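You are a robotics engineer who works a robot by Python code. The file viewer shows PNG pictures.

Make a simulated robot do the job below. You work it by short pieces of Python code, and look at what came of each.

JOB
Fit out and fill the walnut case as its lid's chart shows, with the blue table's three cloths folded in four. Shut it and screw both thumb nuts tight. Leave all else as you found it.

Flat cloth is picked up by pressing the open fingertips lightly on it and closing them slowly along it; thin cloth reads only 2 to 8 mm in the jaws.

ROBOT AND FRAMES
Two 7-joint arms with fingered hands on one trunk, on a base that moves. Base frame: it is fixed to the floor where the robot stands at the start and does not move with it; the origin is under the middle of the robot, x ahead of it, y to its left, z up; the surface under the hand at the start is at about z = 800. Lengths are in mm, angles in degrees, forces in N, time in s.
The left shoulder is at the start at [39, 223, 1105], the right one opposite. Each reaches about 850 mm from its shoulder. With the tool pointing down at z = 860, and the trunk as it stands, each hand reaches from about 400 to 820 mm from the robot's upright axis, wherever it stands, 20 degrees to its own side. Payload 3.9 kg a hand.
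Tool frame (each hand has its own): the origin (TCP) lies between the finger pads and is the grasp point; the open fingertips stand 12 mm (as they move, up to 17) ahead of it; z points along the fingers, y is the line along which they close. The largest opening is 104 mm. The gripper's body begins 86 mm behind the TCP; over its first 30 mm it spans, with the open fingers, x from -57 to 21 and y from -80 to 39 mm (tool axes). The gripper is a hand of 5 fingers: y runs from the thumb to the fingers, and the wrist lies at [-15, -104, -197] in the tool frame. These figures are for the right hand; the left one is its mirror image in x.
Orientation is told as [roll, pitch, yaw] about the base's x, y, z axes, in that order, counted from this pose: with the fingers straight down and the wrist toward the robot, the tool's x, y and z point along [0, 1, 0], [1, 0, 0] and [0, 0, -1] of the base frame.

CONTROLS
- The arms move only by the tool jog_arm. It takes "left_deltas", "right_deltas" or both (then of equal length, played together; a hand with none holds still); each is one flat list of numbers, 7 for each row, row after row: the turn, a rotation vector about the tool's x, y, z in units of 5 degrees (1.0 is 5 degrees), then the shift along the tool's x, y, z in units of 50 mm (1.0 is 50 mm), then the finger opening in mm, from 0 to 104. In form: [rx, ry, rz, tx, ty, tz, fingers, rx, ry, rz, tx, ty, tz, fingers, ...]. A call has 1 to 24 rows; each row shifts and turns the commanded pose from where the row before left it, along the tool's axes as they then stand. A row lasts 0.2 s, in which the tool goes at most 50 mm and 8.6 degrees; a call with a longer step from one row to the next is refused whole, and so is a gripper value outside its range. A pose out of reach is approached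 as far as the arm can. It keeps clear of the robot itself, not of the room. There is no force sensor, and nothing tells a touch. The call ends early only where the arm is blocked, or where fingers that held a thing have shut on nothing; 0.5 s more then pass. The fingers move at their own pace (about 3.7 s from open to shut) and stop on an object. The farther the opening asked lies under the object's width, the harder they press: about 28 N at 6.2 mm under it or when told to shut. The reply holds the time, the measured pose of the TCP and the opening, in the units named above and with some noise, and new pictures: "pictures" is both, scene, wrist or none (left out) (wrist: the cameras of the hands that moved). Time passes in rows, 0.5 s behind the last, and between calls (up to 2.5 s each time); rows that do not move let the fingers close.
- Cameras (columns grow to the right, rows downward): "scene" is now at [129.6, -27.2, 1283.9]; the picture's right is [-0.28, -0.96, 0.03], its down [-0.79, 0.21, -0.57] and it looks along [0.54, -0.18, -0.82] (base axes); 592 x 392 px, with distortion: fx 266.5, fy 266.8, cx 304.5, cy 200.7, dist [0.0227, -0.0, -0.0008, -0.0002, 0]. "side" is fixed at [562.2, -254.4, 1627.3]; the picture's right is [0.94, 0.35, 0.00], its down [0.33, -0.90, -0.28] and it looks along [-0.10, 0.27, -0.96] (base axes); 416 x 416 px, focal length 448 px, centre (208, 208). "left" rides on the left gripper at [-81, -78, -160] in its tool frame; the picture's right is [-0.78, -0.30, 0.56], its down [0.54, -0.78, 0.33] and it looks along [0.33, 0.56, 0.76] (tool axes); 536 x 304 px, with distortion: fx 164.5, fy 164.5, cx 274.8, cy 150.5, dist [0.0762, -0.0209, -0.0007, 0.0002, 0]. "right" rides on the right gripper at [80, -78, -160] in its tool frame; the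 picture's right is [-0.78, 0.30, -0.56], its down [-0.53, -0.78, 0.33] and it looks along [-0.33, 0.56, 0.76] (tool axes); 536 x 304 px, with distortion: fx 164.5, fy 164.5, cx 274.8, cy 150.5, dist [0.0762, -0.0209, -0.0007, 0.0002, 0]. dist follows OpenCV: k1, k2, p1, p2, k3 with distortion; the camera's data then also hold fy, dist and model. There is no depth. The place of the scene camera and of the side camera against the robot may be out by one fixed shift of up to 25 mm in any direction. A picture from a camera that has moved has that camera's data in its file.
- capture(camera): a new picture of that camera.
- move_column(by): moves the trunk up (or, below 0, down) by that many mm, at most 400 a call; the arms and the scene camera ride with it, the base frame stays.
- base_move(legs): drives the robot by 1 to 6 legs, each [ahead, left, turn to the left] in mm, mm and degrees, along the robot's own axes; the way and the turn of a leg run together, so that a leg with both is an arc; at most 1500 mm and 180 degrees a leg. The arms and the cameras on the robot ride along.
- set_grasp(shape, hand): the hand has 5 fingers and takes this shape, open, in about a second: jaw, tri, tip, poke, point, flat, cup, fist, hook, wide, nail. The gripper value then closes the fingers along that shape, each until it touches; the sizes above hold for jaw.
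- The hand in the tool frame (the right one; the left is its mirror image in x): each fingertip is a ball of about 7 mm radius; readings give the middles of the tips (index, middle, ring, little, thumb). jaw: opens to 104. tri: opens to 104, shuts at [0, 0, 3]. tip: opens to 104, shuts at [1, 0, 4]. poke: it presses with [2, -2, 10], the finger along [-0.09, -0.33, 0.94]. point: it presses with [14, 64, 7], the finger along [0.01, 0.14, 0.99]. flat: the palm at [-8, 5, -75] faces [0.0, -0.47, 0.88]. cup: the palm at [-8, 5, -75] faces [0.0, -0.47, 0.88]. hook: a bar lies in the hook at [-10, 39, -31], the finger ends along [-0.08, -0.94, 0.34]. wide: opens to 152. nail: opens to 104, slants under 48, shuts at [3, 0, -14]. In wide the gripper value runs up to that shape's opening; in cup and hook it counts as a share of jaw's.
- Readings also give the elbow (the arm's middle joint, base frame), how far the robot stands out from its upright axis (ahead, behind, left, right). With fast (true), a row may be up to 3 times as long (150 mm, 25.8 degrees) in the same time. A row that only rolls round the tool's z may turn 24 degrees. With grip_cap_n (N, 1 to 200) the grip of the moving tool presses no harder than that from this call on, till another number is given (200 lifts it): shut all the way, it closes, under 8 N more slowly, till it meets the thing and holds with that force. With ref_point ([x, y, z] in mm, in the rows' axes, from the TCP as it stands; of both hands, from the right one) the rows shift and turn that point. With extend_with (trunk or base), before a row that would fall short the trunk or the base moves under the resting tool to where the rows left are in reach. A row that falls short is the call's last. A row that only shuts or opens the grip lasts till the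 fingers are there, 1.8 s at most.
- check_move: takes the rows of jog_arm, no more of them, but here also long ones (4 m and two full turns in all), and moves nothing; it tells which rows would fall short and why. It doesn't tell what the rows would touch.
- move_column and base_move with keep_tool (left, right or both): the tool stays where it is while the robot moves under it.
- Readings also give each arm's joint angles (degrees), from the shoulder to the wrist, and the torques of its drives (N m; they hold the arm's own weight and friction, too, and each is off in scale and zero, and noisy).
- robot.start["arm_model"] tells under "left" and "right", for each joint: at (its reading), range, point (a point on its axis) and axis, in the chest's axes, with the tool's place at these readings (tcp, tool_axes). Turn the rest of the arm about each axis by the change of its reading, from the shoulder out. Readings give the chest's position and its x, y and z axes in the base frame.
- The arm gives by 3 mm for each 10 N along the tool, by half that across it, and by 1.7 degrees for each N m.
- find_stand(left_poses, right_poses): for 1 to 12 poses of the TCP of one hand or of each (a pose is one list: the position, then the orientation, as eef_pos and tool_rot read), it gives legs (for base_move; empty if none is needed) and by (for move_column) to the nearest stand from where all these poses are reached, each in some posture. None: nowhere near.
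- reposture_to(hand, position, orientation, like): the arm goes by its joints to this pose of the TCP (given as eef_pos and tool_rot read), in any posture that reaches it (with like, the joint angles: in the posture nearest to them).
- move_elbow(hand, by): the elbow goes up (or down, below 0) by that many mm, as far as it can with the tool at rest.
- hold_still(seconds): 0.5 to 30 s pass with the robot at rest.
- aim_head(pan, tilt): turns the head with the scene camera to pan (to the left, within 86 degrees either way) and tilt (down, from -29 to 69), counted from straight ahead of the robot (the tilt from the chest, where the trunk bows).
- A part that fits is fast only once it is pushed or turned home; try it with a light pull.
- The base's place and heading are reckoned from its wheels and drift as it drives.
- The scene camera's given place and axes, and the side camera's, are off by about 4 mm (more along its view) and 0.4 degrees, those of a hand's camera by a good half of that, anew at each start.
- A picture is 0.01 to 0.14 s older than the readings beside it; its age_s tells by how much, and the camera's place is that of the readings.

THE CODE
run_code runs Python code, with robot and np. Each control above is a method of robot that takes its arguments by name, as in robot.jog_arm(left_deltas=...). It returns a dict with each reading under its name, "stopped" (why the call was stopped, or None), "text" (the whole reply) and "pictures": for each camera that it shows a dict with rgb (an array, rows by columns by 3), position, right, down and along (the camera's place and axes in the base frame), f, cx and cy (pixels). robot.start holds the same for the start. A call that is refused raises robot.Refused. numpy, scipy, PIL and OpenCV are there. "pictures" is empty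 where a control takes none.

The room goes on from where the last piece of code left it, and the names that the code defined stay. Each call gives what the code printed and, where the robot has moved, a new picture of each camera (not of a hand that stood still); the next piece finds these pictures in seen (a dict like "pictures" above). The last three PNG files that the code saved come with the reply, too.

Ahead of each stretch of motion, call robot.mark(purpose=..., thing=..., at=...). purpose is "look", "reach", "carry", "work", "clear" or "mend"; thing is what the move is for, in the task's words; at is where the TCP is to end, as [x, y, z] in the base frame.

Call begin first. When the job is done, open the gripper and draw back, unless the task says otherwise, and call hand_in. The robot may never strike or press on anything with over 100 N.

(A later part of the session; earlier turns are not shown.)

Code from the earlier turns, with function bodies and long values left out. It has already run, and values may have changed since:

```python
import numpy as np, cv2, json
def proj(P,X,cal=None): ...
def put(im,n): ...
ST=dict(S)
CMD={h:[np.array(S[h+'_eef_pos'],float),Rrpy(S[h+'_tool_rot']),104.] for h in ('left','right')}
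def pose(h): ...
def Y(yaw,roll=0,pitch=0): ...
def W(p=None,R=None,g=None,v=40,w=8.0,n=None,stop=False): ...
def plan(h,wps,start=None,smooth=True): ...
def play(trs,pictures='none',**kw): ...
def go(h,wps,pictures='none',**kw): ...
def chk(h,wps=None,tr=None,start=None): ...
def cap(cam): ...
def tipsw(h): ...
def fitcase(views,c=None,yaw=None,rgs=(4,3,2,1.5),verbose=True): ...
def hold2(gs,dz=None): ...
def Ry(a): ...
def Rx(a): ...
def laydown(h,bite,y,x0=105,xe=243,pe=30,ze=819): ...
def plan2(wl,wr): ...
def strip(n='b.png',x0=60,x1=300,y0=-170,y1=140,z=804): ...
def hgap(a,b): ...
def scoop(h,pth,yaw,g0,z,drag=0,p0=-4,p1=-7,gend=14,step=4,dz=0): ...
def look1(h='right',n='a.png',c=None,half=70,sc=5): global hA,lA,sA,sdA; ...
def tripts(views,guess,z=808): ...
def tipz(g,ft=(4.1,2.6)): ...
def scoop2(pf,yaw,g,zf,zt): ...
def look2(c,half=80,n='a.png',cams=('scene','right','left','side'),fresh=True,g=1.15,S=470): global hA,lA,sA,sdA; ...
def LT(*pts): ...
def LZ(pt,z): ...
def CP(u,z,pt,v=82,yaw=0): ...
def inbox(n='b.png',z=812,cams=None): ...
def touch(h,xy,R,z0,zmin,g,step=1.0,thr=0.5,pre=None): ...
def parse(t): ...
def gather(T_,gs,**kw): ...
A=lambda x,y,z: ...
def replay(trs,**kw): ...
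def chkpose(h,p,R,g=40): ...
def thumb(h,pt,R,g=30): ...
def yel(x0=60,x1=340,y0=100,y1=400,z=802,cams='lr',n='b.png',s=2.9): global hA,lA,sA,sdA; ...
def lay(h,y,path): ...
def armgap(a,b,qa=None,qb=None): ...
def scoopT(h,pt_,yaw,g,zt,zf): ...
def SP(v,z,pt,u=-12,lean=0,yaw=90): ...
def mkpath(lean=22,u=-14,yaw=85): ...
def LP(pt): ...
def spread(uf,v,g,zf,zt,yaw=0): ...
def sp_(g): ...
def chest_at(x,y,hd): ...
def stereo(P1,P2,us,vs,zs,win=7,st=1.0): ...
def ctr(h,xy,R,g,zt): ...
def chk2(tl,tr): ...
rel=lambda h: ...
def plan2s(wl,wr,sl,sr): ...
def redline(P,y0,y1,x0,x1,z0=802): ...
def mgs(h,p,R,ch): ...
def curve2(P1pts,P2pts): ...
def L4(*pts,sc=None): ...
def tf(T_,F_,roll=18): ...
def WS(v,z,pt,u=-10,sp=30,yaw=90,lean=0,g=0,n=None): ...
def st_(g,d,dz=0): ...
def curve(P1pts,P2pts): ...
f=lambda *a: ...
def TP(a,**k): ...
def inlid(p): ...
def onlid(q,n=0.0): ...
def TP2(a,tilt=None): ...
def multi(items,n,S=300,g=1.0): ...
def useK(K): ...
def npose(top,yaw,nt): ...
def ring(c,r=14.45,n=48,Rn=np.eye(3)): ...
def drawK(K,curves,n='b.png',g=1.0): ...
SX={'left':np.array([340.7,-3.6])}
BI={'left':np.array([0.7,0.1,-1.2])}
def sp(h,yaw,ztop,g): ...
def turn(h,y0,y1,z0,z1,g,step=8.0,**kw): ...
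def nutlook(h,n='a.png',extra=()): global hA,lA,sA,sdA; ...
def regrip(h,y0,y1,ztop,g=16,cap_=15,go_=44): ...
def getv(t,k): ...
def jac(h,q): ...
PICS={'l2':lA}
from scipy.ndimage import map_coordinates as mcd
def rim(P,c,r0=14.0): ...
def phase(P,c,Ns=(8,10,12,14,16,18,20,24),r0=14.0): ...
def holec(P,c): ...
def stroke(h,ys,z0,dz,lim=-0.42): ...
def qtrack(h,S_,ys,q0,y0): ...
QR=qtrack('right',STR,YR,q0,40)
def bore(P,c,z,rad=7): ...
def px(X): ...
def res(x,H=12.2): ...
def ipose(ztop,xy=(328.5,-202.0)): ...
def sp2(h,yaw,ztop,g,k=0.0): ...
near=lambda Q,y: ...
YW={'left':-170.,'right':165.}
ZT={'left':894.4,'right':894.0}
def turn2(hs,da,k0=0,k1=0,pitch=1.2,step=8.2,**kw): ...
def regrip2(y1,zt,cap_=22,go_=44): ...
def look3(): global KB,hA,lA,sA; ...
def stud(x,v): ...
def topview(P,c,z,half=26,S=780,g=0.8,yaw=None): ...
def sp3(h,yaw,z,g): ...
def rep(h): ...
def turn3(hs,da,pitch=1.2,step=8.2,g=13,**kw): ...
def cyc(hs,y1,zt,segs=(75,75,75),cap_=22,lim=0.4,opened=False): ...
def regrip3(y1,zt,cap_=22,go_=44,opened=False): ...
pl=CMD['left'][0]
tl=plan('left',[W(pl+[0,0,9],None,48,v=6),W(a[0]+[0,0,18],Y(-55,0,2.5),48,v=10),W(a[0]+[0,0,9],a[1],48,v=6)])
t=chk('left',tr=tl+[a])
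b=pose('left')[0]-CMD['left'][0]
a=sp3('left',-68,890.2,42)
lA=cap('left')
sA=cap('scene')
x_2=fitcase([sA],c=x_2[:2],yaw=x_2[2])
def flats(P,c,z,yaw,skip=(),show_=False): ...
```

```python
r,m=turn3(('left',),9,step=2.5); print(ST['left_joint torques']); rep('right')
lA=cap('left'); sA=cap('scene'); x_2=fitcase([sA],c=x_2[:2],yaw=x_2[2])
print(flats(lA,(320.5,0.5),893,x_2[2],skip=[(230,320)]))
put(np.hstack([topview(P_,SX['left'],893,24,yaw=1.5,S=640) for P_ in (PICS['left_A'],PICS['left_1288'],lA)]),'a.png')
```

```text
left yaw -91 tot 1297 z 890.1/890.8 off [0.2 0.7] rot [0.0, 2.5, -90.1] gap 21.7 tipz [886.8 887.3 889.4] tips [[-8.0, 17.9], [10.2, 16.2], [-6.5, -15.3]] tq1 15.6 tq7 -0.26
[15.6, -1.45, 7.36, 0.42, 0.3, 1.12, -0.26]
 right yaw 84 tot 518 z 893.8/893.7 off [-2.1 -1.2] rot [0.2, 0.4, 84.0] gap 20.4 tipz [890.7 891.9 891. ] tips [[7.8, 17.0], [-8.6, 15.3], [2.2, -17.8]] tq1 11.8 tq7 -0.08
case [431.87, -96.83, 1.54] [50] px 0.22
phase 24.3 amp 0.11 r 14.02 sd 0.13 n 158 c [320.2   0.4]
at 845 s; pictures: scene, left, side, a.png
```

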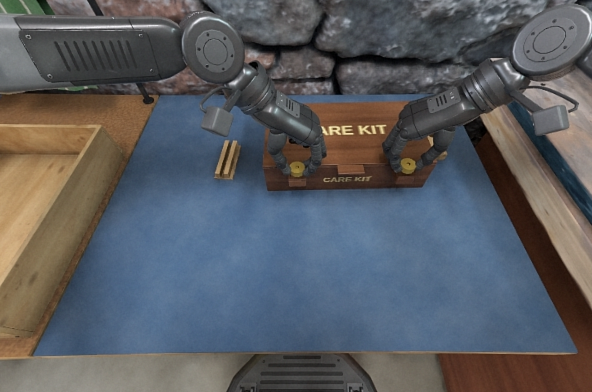

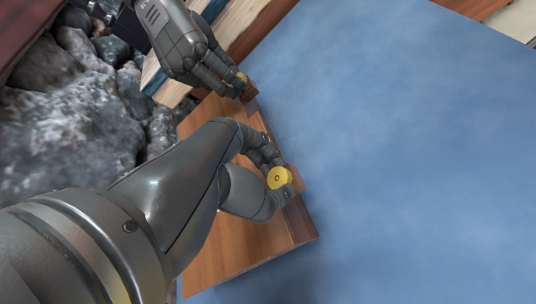

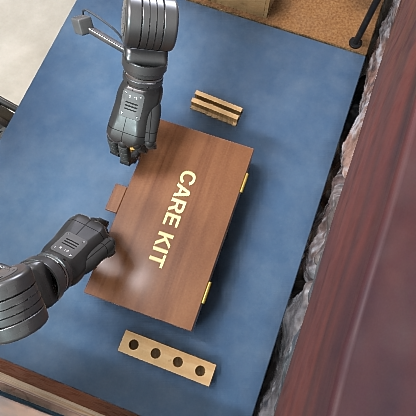

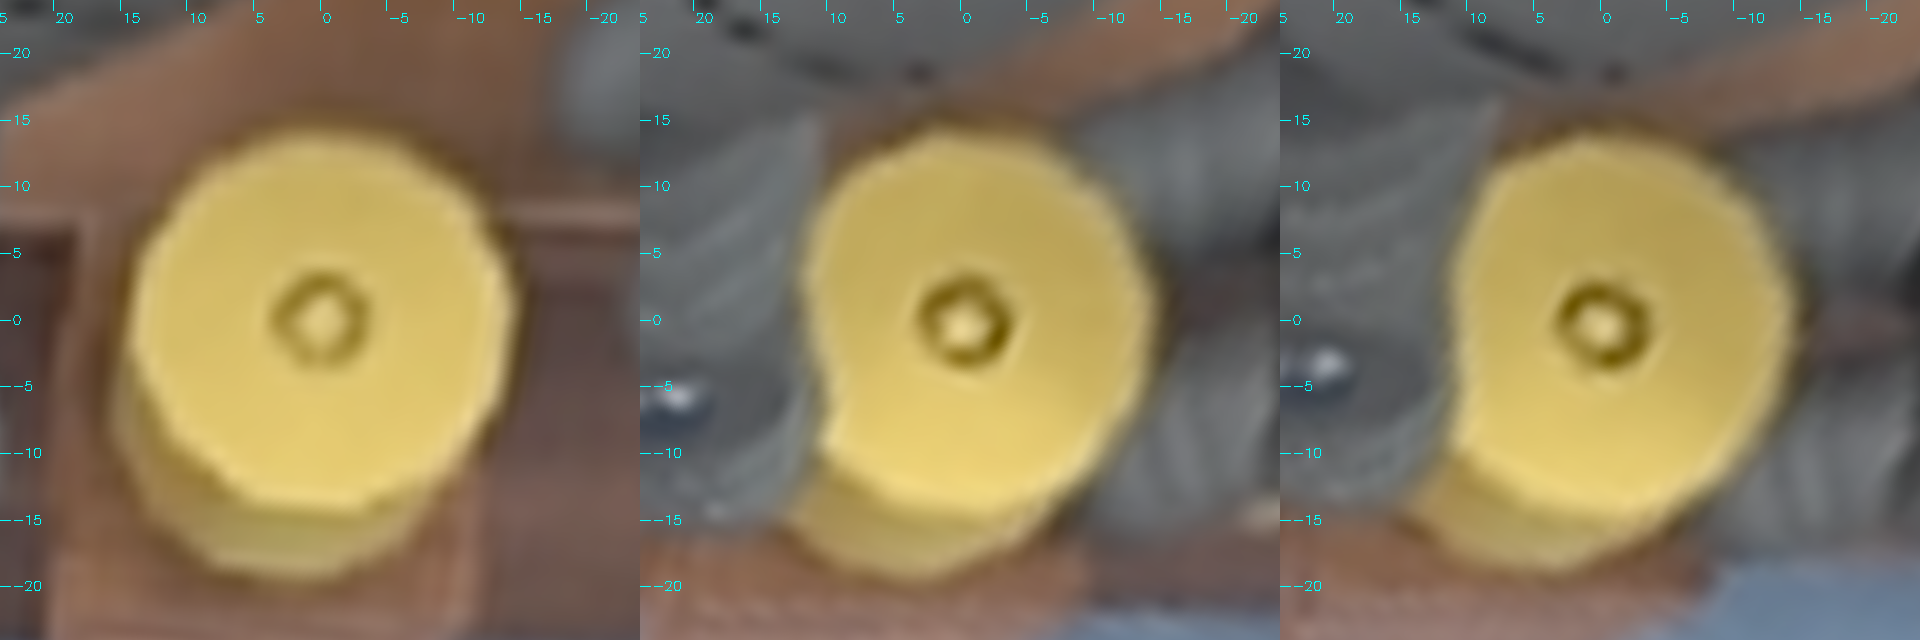

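```python
sA=cap('scene'); lA=cap('left'); hA=cap('right'); dA=cap('side')
put(cv2.resize(sA['rgb'],None,fx=2,fy=2,interpolation=cv2.INTER_CUBIC),'a.png')
put(cv2.resize(dA['rgb'],None,fx=2.5,fy=2.5,interpolation=cv2.INTER_CUBIC),'b.png')
put(np.vstack([cv2.resize(lA['rgb'],None,fx=2,fy=2,interpolation=cv2.INTER_CUBIC),cv2.resize(hA['rgb'],None,fx=2,fy=2,interpolation=cv2.INTER_CUBIC)]),'c.png')
rep('left'); rep('right'); print(CMD)
print({k:v for k,v in ST.items() if k not in('text','pictures')})
```

```text
 left yaw -91 tot 1297 z 890.1/890.8 off [0.2 0.7] rot [0.0, 2.5, -90.1] gap 21.7 tipz [886.8 887.3 889.4] tips [[-8.0, 17.9], [10.2, 16.2], [-6.5, -15.3]] tq1 15.6 tq7 -0.26
 right yaw 84 tot 518 z 893.8/893.7 off [-2.1 -1.2] rot [0.2, 0.4, 84.0] gap 20.4 tipz [890.7 891.9 891. ] tips [[7.8, 17.0], [-8.6, 15.3], [2.2, -17.8]] tq1 11.8 tq7 -0.08
{'left': [array([318.2,   3.6, 890. ]), array([[ 1., -0.,  0.],
       [-0., -1.,  0.],
       [ 0., -0., -1.]]), 13.0], 'right': [array([ 327. , -198.1,  891.3]), array([[-1. ,  0.1, -0. ],
       [ 0.1,  1. , -0. ],
       [ 0. , -0. , -1. ]]), 13.0]}
{'stopped': None, 't': 845.3, 'left_eef_pos': [320.5, 2.9, 890.8], 'left_tool_rot': [0.0, 2.5, -90.1], 'left_finger_gap': 21.7, 'left_shape': 'tri', 'left_fingertips': [[-8.0, 17.9, 3.2], [10.2, 16.2, 2.8], [24.7, -4.0, -65.5], [37.2, -4.7, -70.7], [-6.5, -15.3, 2.1]], 'left_joint angles': [103.2, 30.5, -101.4, 98.7, 111.5, -50.2, -29.7], 'left_joint torques': [15.6, -1.45, 7.36, 0.42, 0.3, 1.12, -0.26], 'left_elbow': [201.0, 369.0, 1136.0], 'right_eef_pos': [326.9, -200.1, 893.7], 'right_tool_rot': [0.2, 0.4, 84.0], 'right_finger_gap': 20.4, 'right_shape': 'tri', 'right_fingertips': [[7.8, 17.0, 2.9], [-8.6, 15.3, 1.7], [-25.4, -3.7, -65.6], [-36.9, -4.8, -71.5], [2.2, -17.8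, 2.8]], 'right_joint angles': [109.0, 56.9, -109.3, 101.5, 124.1, -55.2, -52.6], 'right_joint torques': [11.78, -4.91, 10.41, -0.25, 1.01, 2.03, -0.08], 'right_elbow': [98.0, -490.0, 1141.0], 'trunk travel left (down, up)': [-223.0, 168.0], 'robot x, y, heading': [-127.6, -1.7, -0.5], 'stands out': [520.0, 410.0, 440.0, 560.0], 'chest position': [-129.4, -3.5, 1106.6], 'chest axes': [[0.9946, -0.0047, -0.1039], [0.0049, 1.0, 0.0015], [0.1039, -0.002, 0.9946]], 'head pan, tilt': [-0.1, 50.1], 'arm_model': {'left': {'at': [81.03, 34.6, -64.78, 114.92, 49.23, -98.44, 67.52], 'range': [[-66.0, 170.0], [-23.0, 147.0], [-147.0, 147.0], [2.0, 144.0], [-164.0, 164.0], [-115.0, 115.0], [-172.0, 172.0]], 'point': [[38.8, 154.3, 0.4], [38.8, 223.9, 0.4], [118.7, 279.6, -12.2], [316.7, 394.9, -34.7], [353.4, 310.5, 1.1], [389.9, 122.4, 75.9], [427.3, 122.5, 35.6]], 'axis': [[-0.0001, -1.0, 0.0007], [0.155, 0.0007, 0.9879], [-0.8132, -0.5677, 0.128], [0.0988, -0.3514, -0.931], [-0.1774, 0.9144, -0.3639], [-0.6771, -0.3817, -0.6292], [-0.6805, -0.0008, 0.7328]], 'slides': [False, False, False, False, False, False, False], 'tcp': [514.0, 107.6, -109.6], 'tool_axes': [[-0.0001, 1.0, 0.001], [0.9947, 0.0, 0.1025], [0.1025, 0.001, -0.9947]]}, 'right': {'at': [-11.73, 122.78, 23.82, 135.01, 78.0, -52.46, 70.89], 'range': [[-66.0, 170.0], [-23.0, 147.0], [-147.0, 147.0], [2.0, 144.0], [-164.0, 164.0], [-115.0, 115.0], [-172.0, 172.0]], 'point': [[38.8, -152.7, 0.6], [38.8, -222.2, 0.7], [49.5, -304.8, 52.9], [93.9, -493.2, 177.6], [167.6, -429.5, 160.9], [291.9, -275.5, 105.1], [329.3, -275.5, 64.7]], 'axis': [[-0.0001, -1.0, 0.0007], [-0.9793, 0.0002, 0.2023], [0.1095, -0.8403, 0.5309], [-0.2399, 0.496, 0.8346], [0.6045, 0.749, -0.2714], [0.6931, -0.3267, 0.6425], [0.6796, -0.0008, -0.7336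]], 'slides': [False, False, False, False, False, False, False], 'tcp': [415.8, -260.7, -80.6], 'tool_axes': [[-0.0001, 1.0, -0.0011], [0.9949, 0.0002, 0.1013], [0.1013, -0.0011, -0.9949]]}}, "left joints allow a turn about the tool's z of": [150.0, -200.0], "right joints allow a turn about the tool's z of": [190.0, -140.0], 'stopped in row 5 (right hand)': 'the held thing left the tool; the commanded pose is now the measured one', 'stopped in row 6 (right hand)': 'the held thing left the tool; the commanded pose is now the measured one', 'stopped in row 2 (right hand)': 'the held thing left the tool; the commanded pose is now the measured one', 'stopped in row 5 (left hand)': 'the held thing left the tool; the commanded pose is now the measured one', 'stopped in row 4 (right hand)': 'the held thing left the tool; the commanded pose is now the measured one', 'stopped in row 3 (left hand)': 'the held thing left the tool; the commanded pose is now the measured one'}
at 845 s; pictures: a.png, b.png, c.png
```

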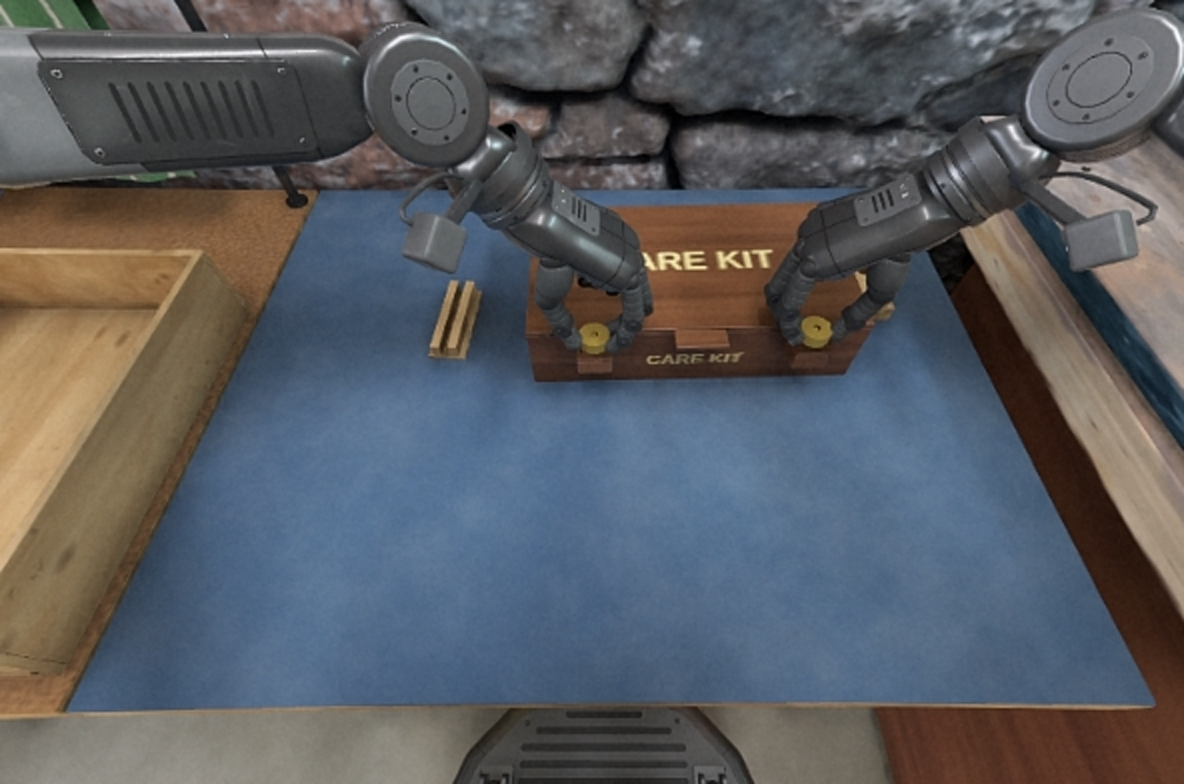

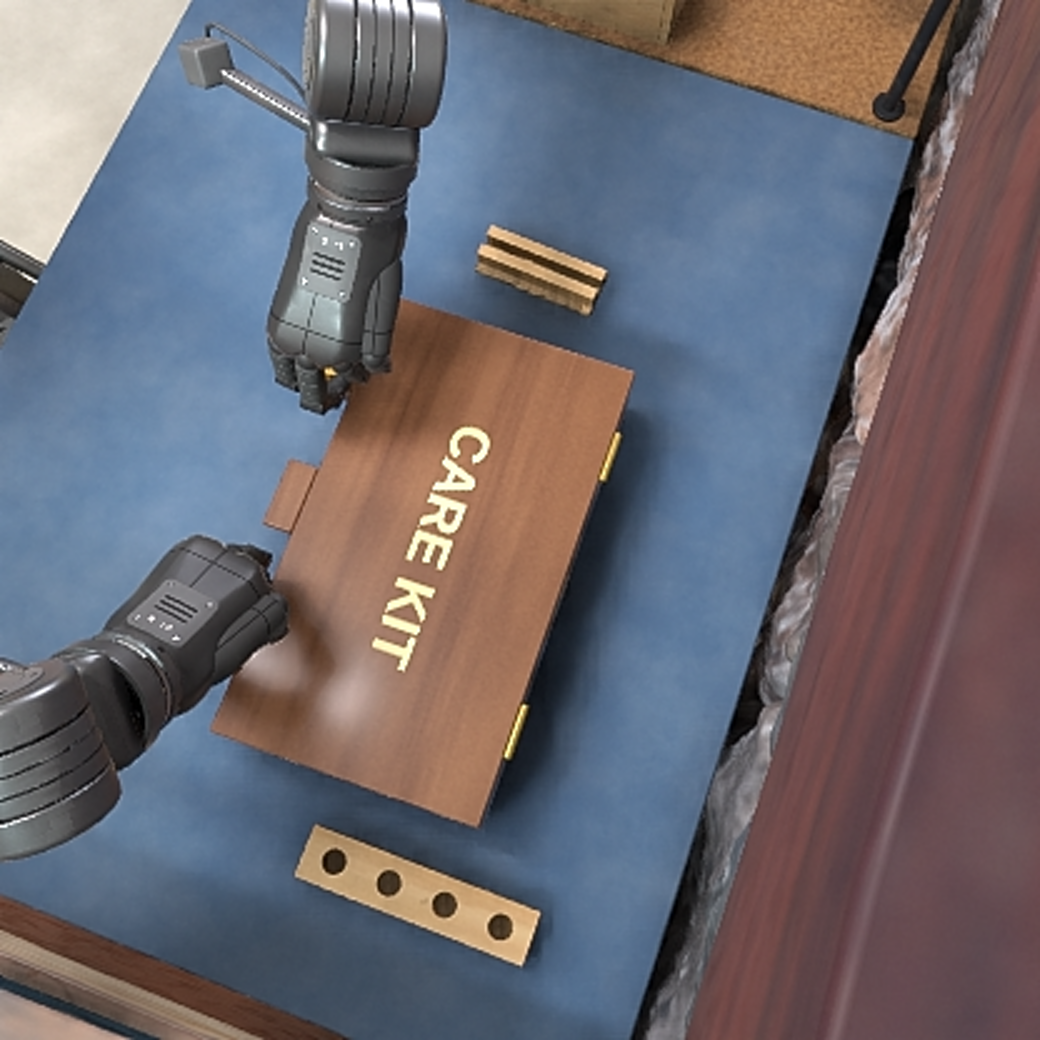

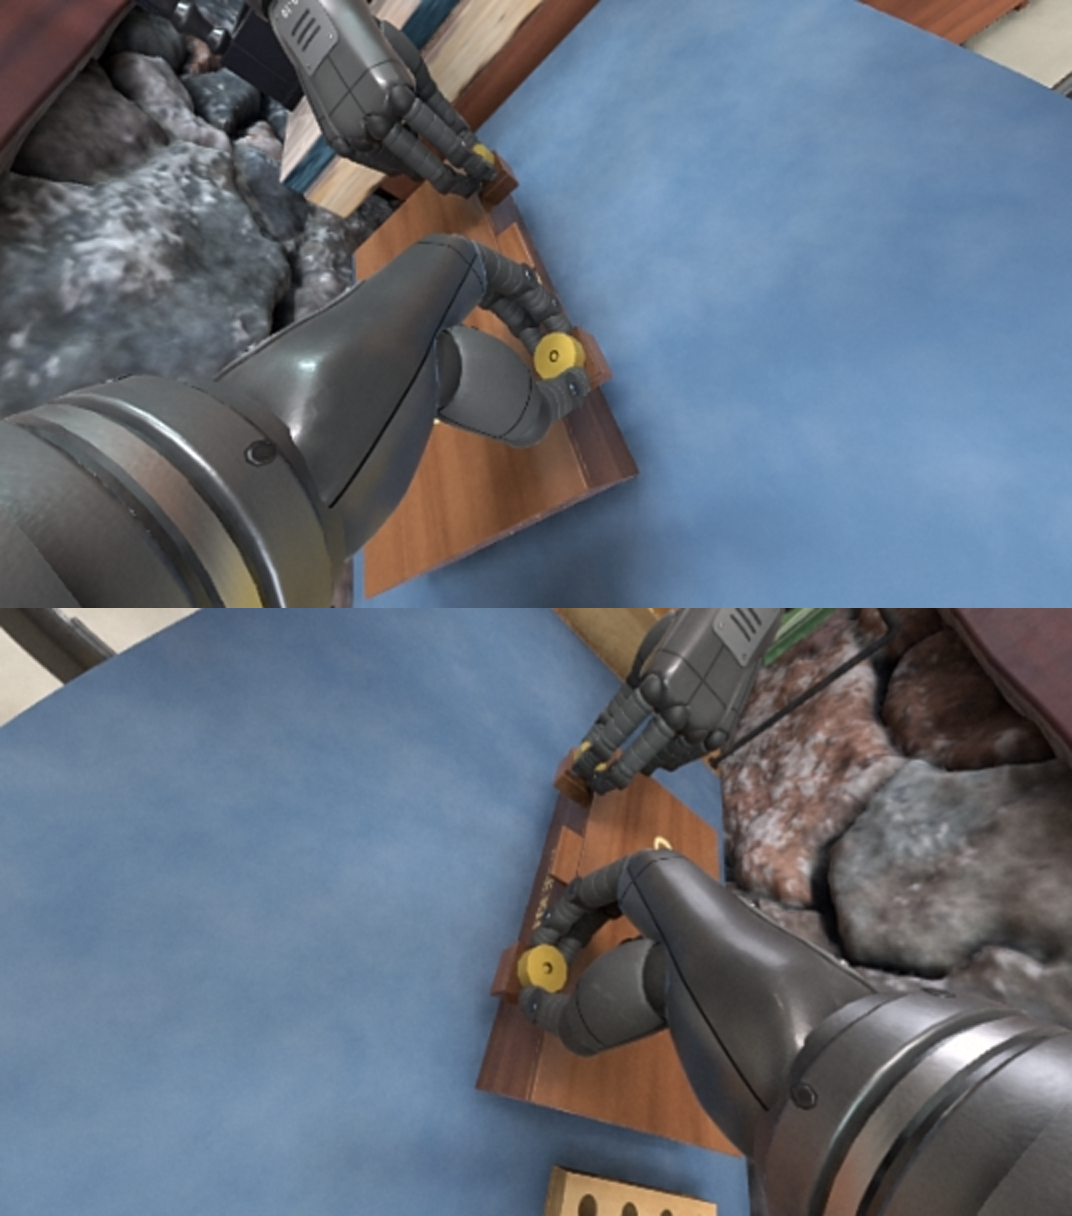

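```python
SXold={h:SX[h].copy() for h in SX}
SX['right']=np.array([326.9,-198.5]); SX['left']=np.array([320.9,1.4])
S0={h:SX[h].copy() for h in SX}
S1={'left':S0['left']+[33,6],'right':S0['right']+[21,6]}
def _tr(h,i,n,y0,y1):
    s=SX[h].copy(); f=i/n; f=f*f*(3-2*f); SX[h]=S0[h]+(S1[h]-S0[h])*f; t=sp3(h,y0+(y1-y0)*f,ZT[h],13); SX[h]=s; return t
n=7
trS={'left':[_tr('left',i,n,-91,-84) for i in range(1,n+1)],'right':[_tr('right',i,n,84,80.5) for i in range(1,n+1)]}
print(chk('left',tr=trS['left']))
SX['right']=S1['right'].copy()
t=trS['right'][-1:]+[sp3('right',y,893,13) for y in list(np.linspace(80,-62,8))+list(np.linspace(-40,158,8))]
print(chk('right',tr=t))
SX['right']=S0['right'].copy()
for y in (158,120,60,0,-30,-62):
    s=SX['right'].copy(); SX['right']=S1['right']; b=sp3('right',y,893,44); SX['right']=s
    print(y,armgap(trS['left'][-1],b,np.array(ST['left_joint angles']),near(QR,y)))
print(flats(lA,S0['left'],893,1.5,skip=()), flats(hA,S0['right'],899.5,1.5,skip=()))
print([k for k in PICS][-12:])
```

```text
every row is in reach
left fingertips at the last pose, as now bent (base frame): [[347.0, -10.0, 887.0], [365.0, -6.0, 887.0], [378.0, 13.0, 956.0], [390.0, 15.0, 962.0], [346.0, 23.0, 889.0]]
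every row is in reach
right fingertips at the last pose, as now bent (base frame): [[331.0, -195.0, 890.0], [338.0, -179.0, 891.0], [361.0, -170.0, 959.0], [367.0, -160.0, 964.0], [365.0, -201.0, 891.0]]
158 (93, 'finger', 'curled')
120 (102, 'finger', 'finger')
60 (101, 'finger', 'finger')
0 (112, 'finger', 'cam')
-30 (70, 'palm', 'cam')
-62 (66, 'palm', 'cam')
phase 22.7 amp 0.11 r 13.57 sd 0.38 n 218 c [320.1  -0.6] phase 4.2 amp 0.17 r 13.62 sd 0.18 n 204 c [ 324.4 -201.9]
['Kleft', 'Kright', 'left_open_1200', 'right_open_444', 'left_1274', 'right_518', 'left_after2', 'left_A', 'left_B', 'left_1281', 'left_1288', 'left_1297']
at 845 s; pictures: scene, side
```

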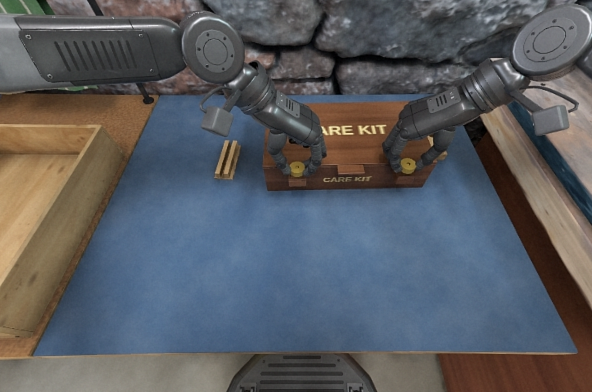

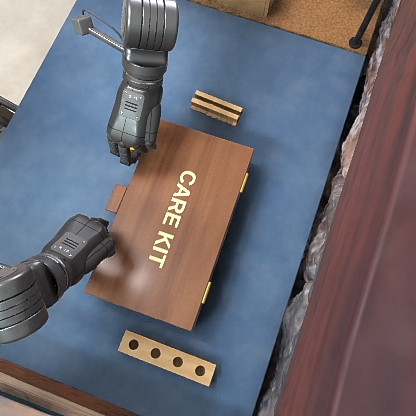

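```python
robot.mark(purpose='mend',thing='walnut case',at=[float(v) for v in trS['left'][-1][0]])
r=play(trS,grip_cap_n=24)
print(r['stopped'])
SX['left']=S1['left'].copy(); SX['right']=S1['right'].copy(); YW['left']=-84.; YW['right']=80.5
rep('left'); rep('right')
sA=cap('scene'); lA=cap('left'); hA=cap('right')
x_3=fitcase([sA],c=x_2[:2]+[27,0],yaw=-2)
KB=multi([(lA,[*SX['left'],888],28),(hA,[*SX['right'],888],28),(sA,[*SX['right'],888],28)],'a.png',S=640)
```

```text
None
 left yaw -84 tot 1297 z 890.1/890.8 off [-2.2  1.1] rot [0.1, 2.5, -83.5] gap 21.4 tipz [887.5 886.2 890. ] tips [[-9.2, 17.7], [7.6, 17.7], [-1.1, -16.1]] tq1 17.1 tq7 -0.33
 right yaw 80 tot 518 z 893.8/893.9 off [-3.6  0.5] rot [0.1, 0.4, 80.8] gap 20.4 tipz [890.8 890.7 892. ] tips [[6.6, 17.0], [-9.5, 15.3], [1.1, -17.2]] tq1 13.1 tq7 -0.21
case [457.25, -97.37, -2.87] [42] px 0.24
at 847 s; pictures: scene, right, left, side, a.png
```

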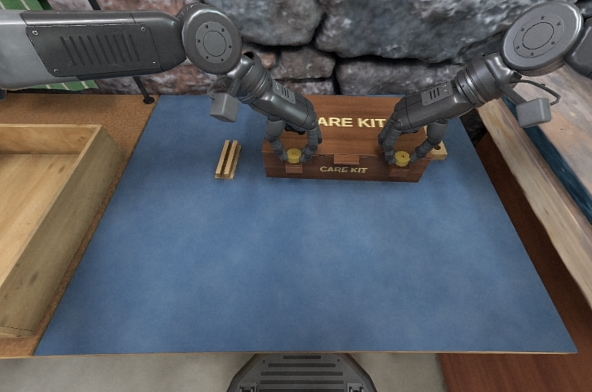

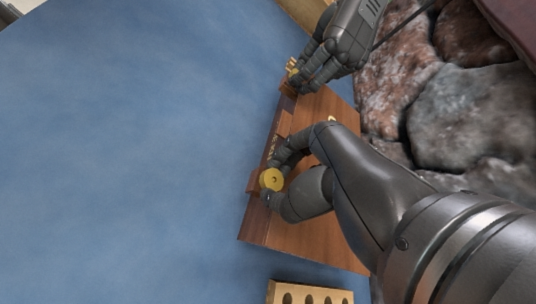

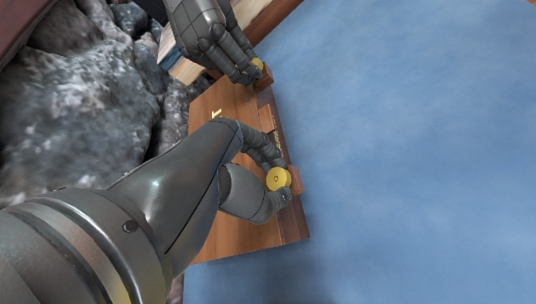

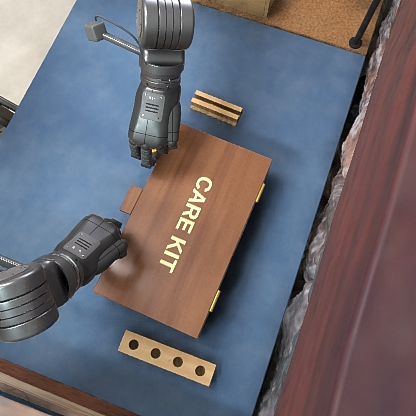

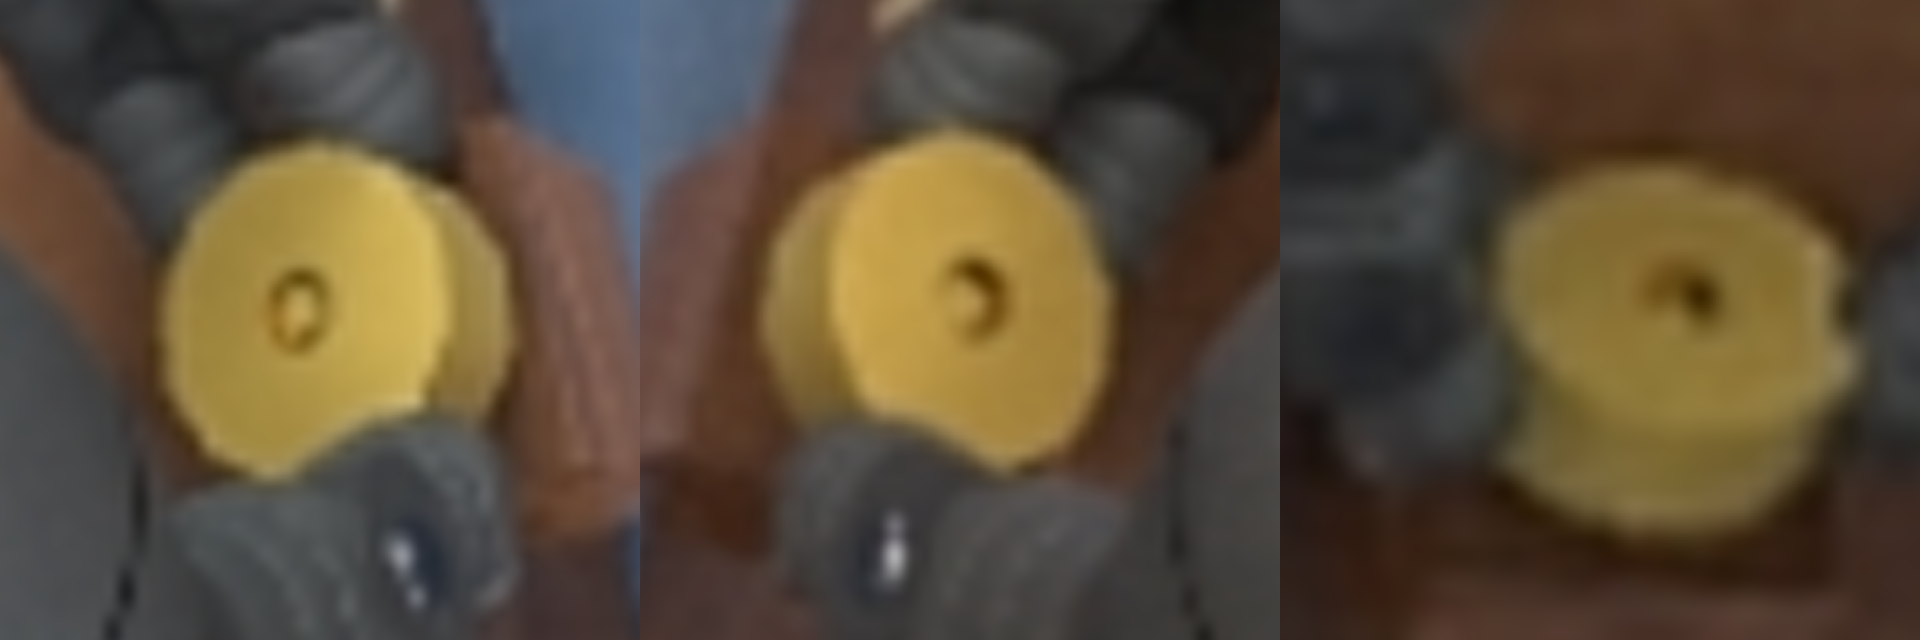

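```python
print(flats(lA,SX['left']+[-2,0],893,-2.9,skip=()), '|', flats(hA,SX['right']+[-4,-2],899.5,-2.9,skip=()))
for h,P,z in (('left',lA,893),('right',hA,899.5)):
    pass
put(np.hstack([topview(lA,SX['left'],893,yaw=0),topview(hA,SX['right'],899.5,yaw=0)]),'a.png')
for h in('left','right'): print(h,tipsw(h)[[0,1,4]].round(1), pose(h)[0], CMD[h][0], pose(h)[0]-CMD[h][0])
```

```text
phase 21.7 amp 0.18 r 14.02 sd 0.18 n 196 c [352.8   7.5] | phase 3.1 amp 0.18 r 13.63 sd 0.19 n 201 c [ 342.2 -194.5]
left [[344.   -8.6 887.5]
 [360.6  -6.6 886.2]
 [348.2  25.8 890. ]] [351.1   9.9 890.8] [351.2  10.2 890. ] [-0.1 -0.3  0.8]
right [[ 340.5 -175.8  890.8]
 [ 356.1 -180.   890.7]
 [ 340.5 -210.4  892. ]] [ 344.3 -193.6  893.9] [ 345.8 -193.3  891.3] [-1.5 -0.3  2.6]
at 847 s; pictures: a.png
```

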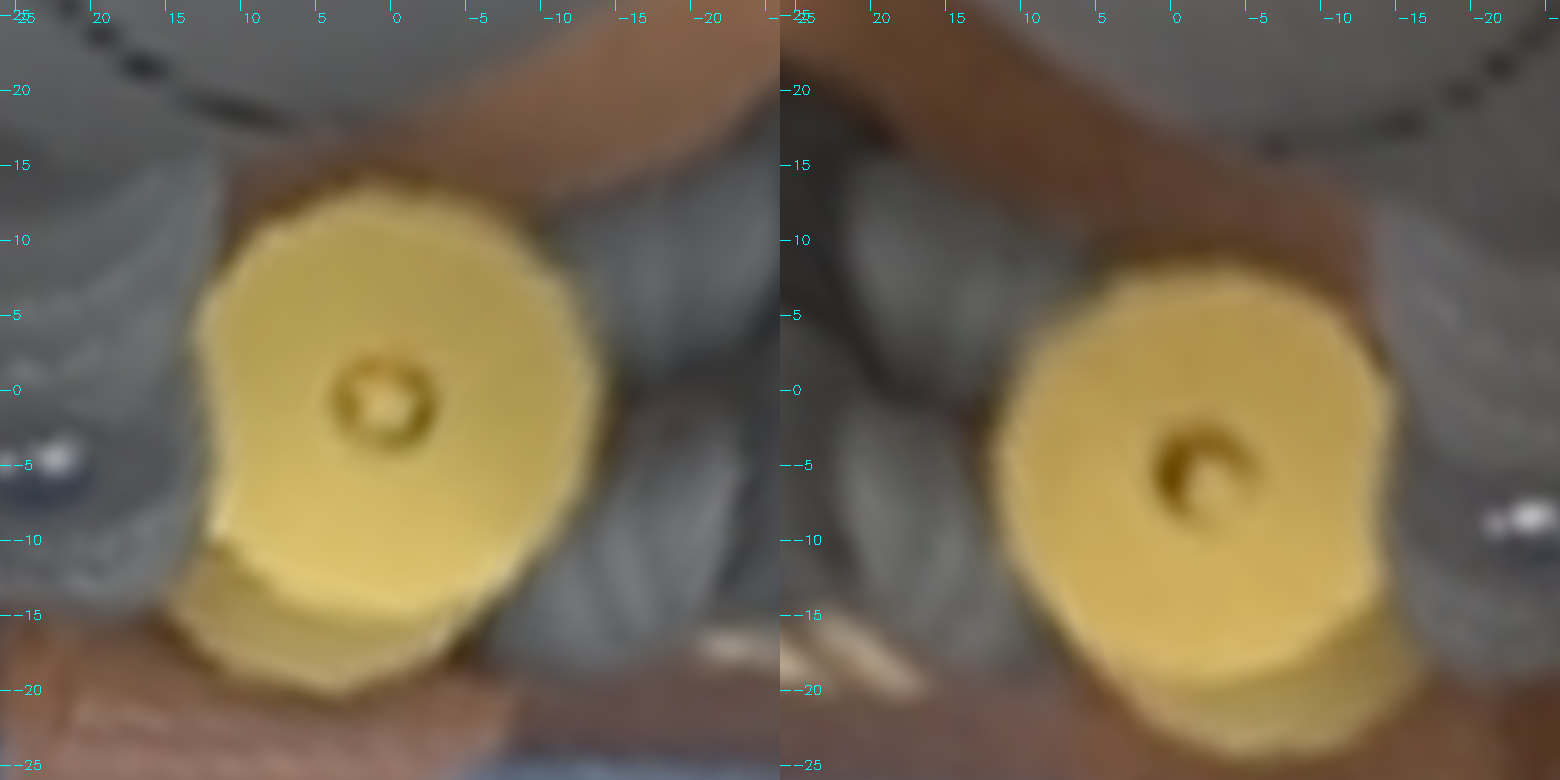

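```python
SX['left']=np.array([353.4,9.3]); SX['right']=np.array([344.6,-191.4])
robot.mark(purpose='work',thing='right thumb nut',at=[344.6,-191.4,893])
for da in (71,71.5):
    r,m=turn3(('right',),da,grip_cap_n=22)
    print(r['stopped'],m)
    if r['stopped'] or ST['right_finger_gap']<17: break
rep('left')
hA=cap('right'); sA=cap('scene'); lA=cap('left')
x_3=fitcase([sA],c=x_3[:2],yaw=x_3[2])
KB=multi([(lA,[*SX['left'],888],28),(hA,[*SX['right'],888],28),(sA,[*SX['right'],888],28)],'a.png',S=640)
```

```text
right yaw 9 tot 589 z 893.5/893.8 off [-0.9 -0.7] rot [0.0, 0.1, 9.4] gap 19.7 tipz [890.6 889.8 891.3] tips [[7.9, 16.5], [-8.7, 16.0], [-1.0, -16.3]] tq1 10.7 tq7 0.21
None {'right': 0.21}
 right yaw -62 tot 660 z 893.3/893.7 off [-2.1 -1.1] rot [0.0, 0.2, -61.7] gap 19.8 tipz [890.2 890.7 891.6] tips [[8.2, 17.6], [-8.1, 16.0], [0.9, -16.5]] tq1 13.5 tq7 0.15
None {'right': 0.15}
 left yaw -84 tot 1297 z 890.1/890.7 off [-0.9 -0.7] rot [-0.1, 2.6, -83.6] gap 21.7 tipz [887.  886.1 889.9] tips [[-7.6, 17.1], [7.6, 17.7], [-1.1, -16.1]] tq1 16.0 tq7 -0.35
case [457.82, -96.96, -2.83] [39] px 0.21
at 852 s; pictures: scene, right, side, a.png
```

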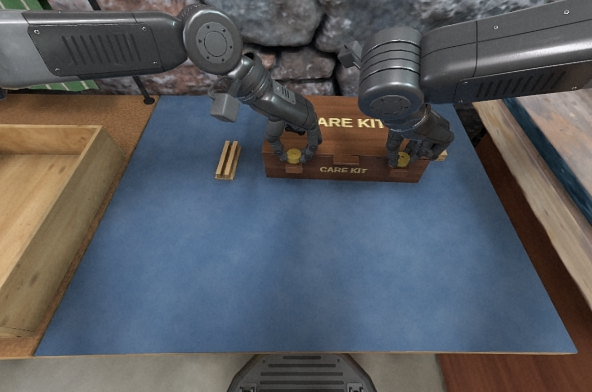

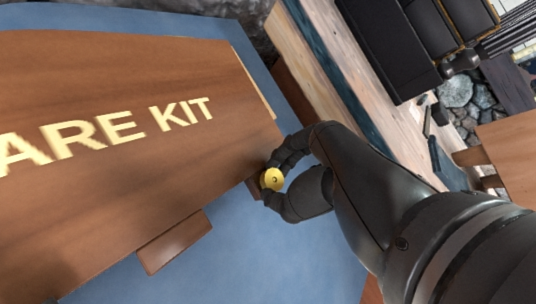

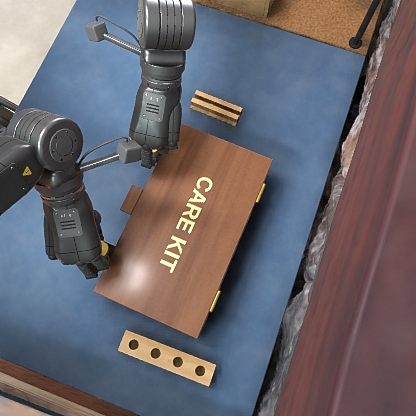

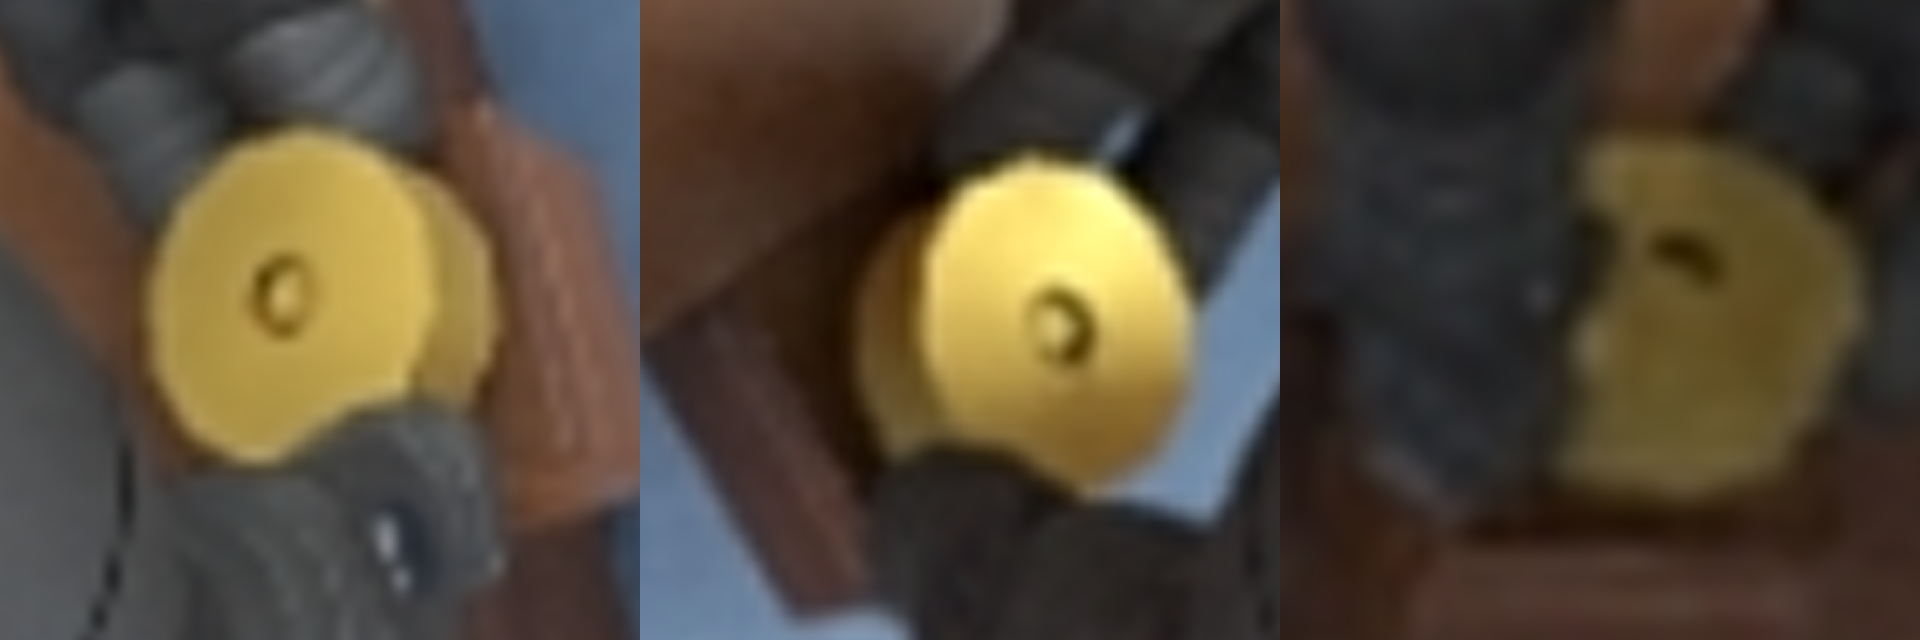

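```python
robot.mark(purpose='work',thing='right thumb nut',at=[344.6,-191.4,892.5])
print(cyc(('right',),{'right':158},{'right':892.6},segs=(74,73,73)))
rep('left')
hA=cap('right'); sA=cap('scene'); lA=cap('left')
x_3=fitcase([sA],c=x_3[:2],yaw=x_3[2])
KB=multi([(lA,[*SX['left'],888],28),(hA,[*SX['right'],888],28),(PICS['right_open_660'],[*SX['right'],888],28)],'a.png',S=640)
```

```text
bias right [ 2.5 -0.8  2.6]
 right yaw 158 tot 660 z 892.6/892.6 off [0.3 0.2] rot [0.1, 0.6, 158.1] gap 21.4 tipz [888.4 889.1 891.1] tips [[9.0, 19.3], [-8.4, 16.7], [0.2, -14.3]] tq1 15.7 tq7 0.06
 right yaw 84 tot 734 z 892.4/892.2 off [-0.  -1.5] rot [0.0, 0.2, 84.1] gap 20.8 tipz [889.  889.2 891. ] tips [[9.3, 17.8], [-9.3, 16.5], [-1.8, -15.5]] tq1 12.0 tq7 0.12
 right yaw 11 tot 807 z 892.1/892.0 off [-1.6 -1.9] rot [0.2, 0.5, 11.0] gap 20.8 tipz [888.8 888.9 890.8] tips [[9.3, 17.8], [-9.3, 16.5], [-1.8, -15.5]] tq1 11.6 tq7 0.27
 right yaw -62 tot 880 z 891.9/891.8 off [-2.8 -0.3] rot [0.2, 0.7, -61.9] gap 20.9 tipz [888.5 888.7 889.3] tips [[9.3, 17.8], [-9.3, 16.5], [0.4, -16.1]] tq1 14.2 tq7 0.29
None
 left yaw -84 tot 1297 z 890.1/890.7 off [-0.6 -0.1] rot [0.0, 2.5, -83.7] gap 21.6 tipz [885.2 886.8 889.9] tips [[-8.1, 16.8], [8.9, 18.2], [-1.1, -16.1]] tq1 16.3 tq7 -0.27
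case [458.49, -97.27, -3.24] [38] px 0.23
at 866 s; pictures: scene, side, a.png
```

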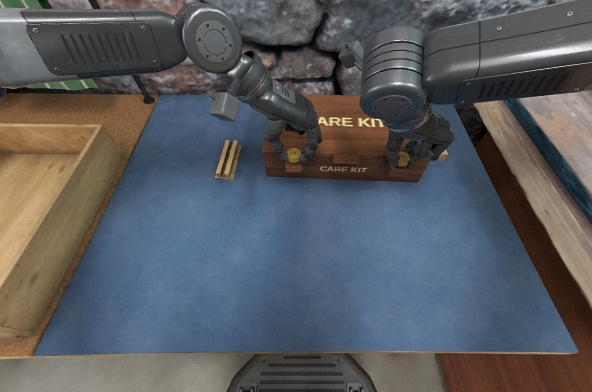

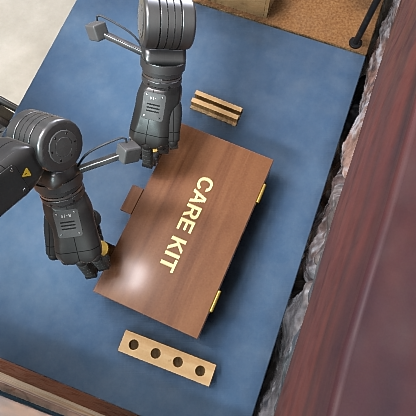

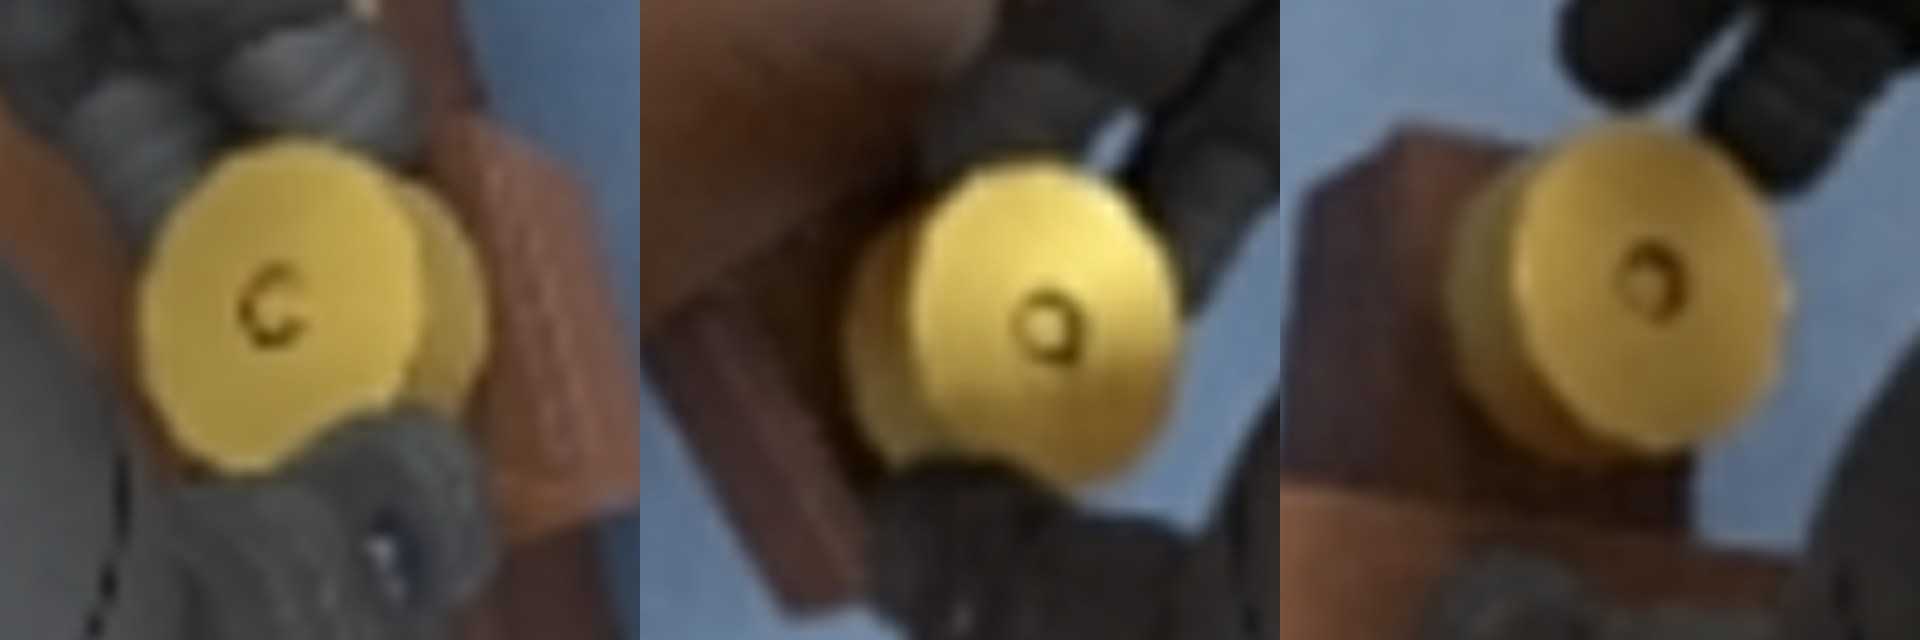

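```python
ks=['right_518','right_589','right_660','right_open_660','right_734','right_807','right_880']
for k in ks[1:]:
    print(k,int(k.split('_')[-1])%30,flats(PICS[k],SX['right']+[-1,-1],898.5,-2.9))
put(np.hstack([topview(lA,SX['left'],893,half=18,S=480,yaw=0)]+[topview(PICS[k],SX['right'],898,half=18,S=480,yaw=0) for k in('right_660','right_734','right_880')]),'a.png')
for k in ('left_1297','right_734'):
    print(k,np.array(PICS[k]['position']).round(0))
print([k for k in PICS if k.startswith('left')])
```

```text
right_589 19 phase 10.0 amp 0.17 r 13.70 sd 0.23 n 180 c [ 341.6 -194.6]
right_660 0 phase 23.4 amp 0.19 r 13.76 sd 0.16 n 167 c [ 340.9 -192.9]
right_open_660 0 phase 25.8 amp 0.22 r 13.81 sd 0.20 n 194 c [ 343.3 -192.5]
right_734 14 phase 7.8 amp 0.04 r 13.72 sd 0.22 n 203 c [ 342.9 -193.9]
right_807 27 phase 20.5 amp 0.08 r 13.71 sd 0.18 n 185 c [ 341.5 -194.1]
right_880 10 phase 5.2 amp 0.07 r 13.40 sd 0.21 n 169 c [ 341.9 -192.1]
left_1297 [ 240.   75. 1053.]
right_734 [ 256. -264. 1052.]
['left_4_70', 'left_4_-10', 'left_4_-90', 'left_4_-170', 'left_open_870', 'left_943', 'left_1016', 'left_1089', 'left_open_1089', 'left_1164', 'left_1239', 'left_1314', 'left_open_1200', 'left_1274', 'left_after2', 'left_A', 'left_B', 'left_1281', 'left_1288', 'left_1297']
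at 866 s; pictures: a.png
```

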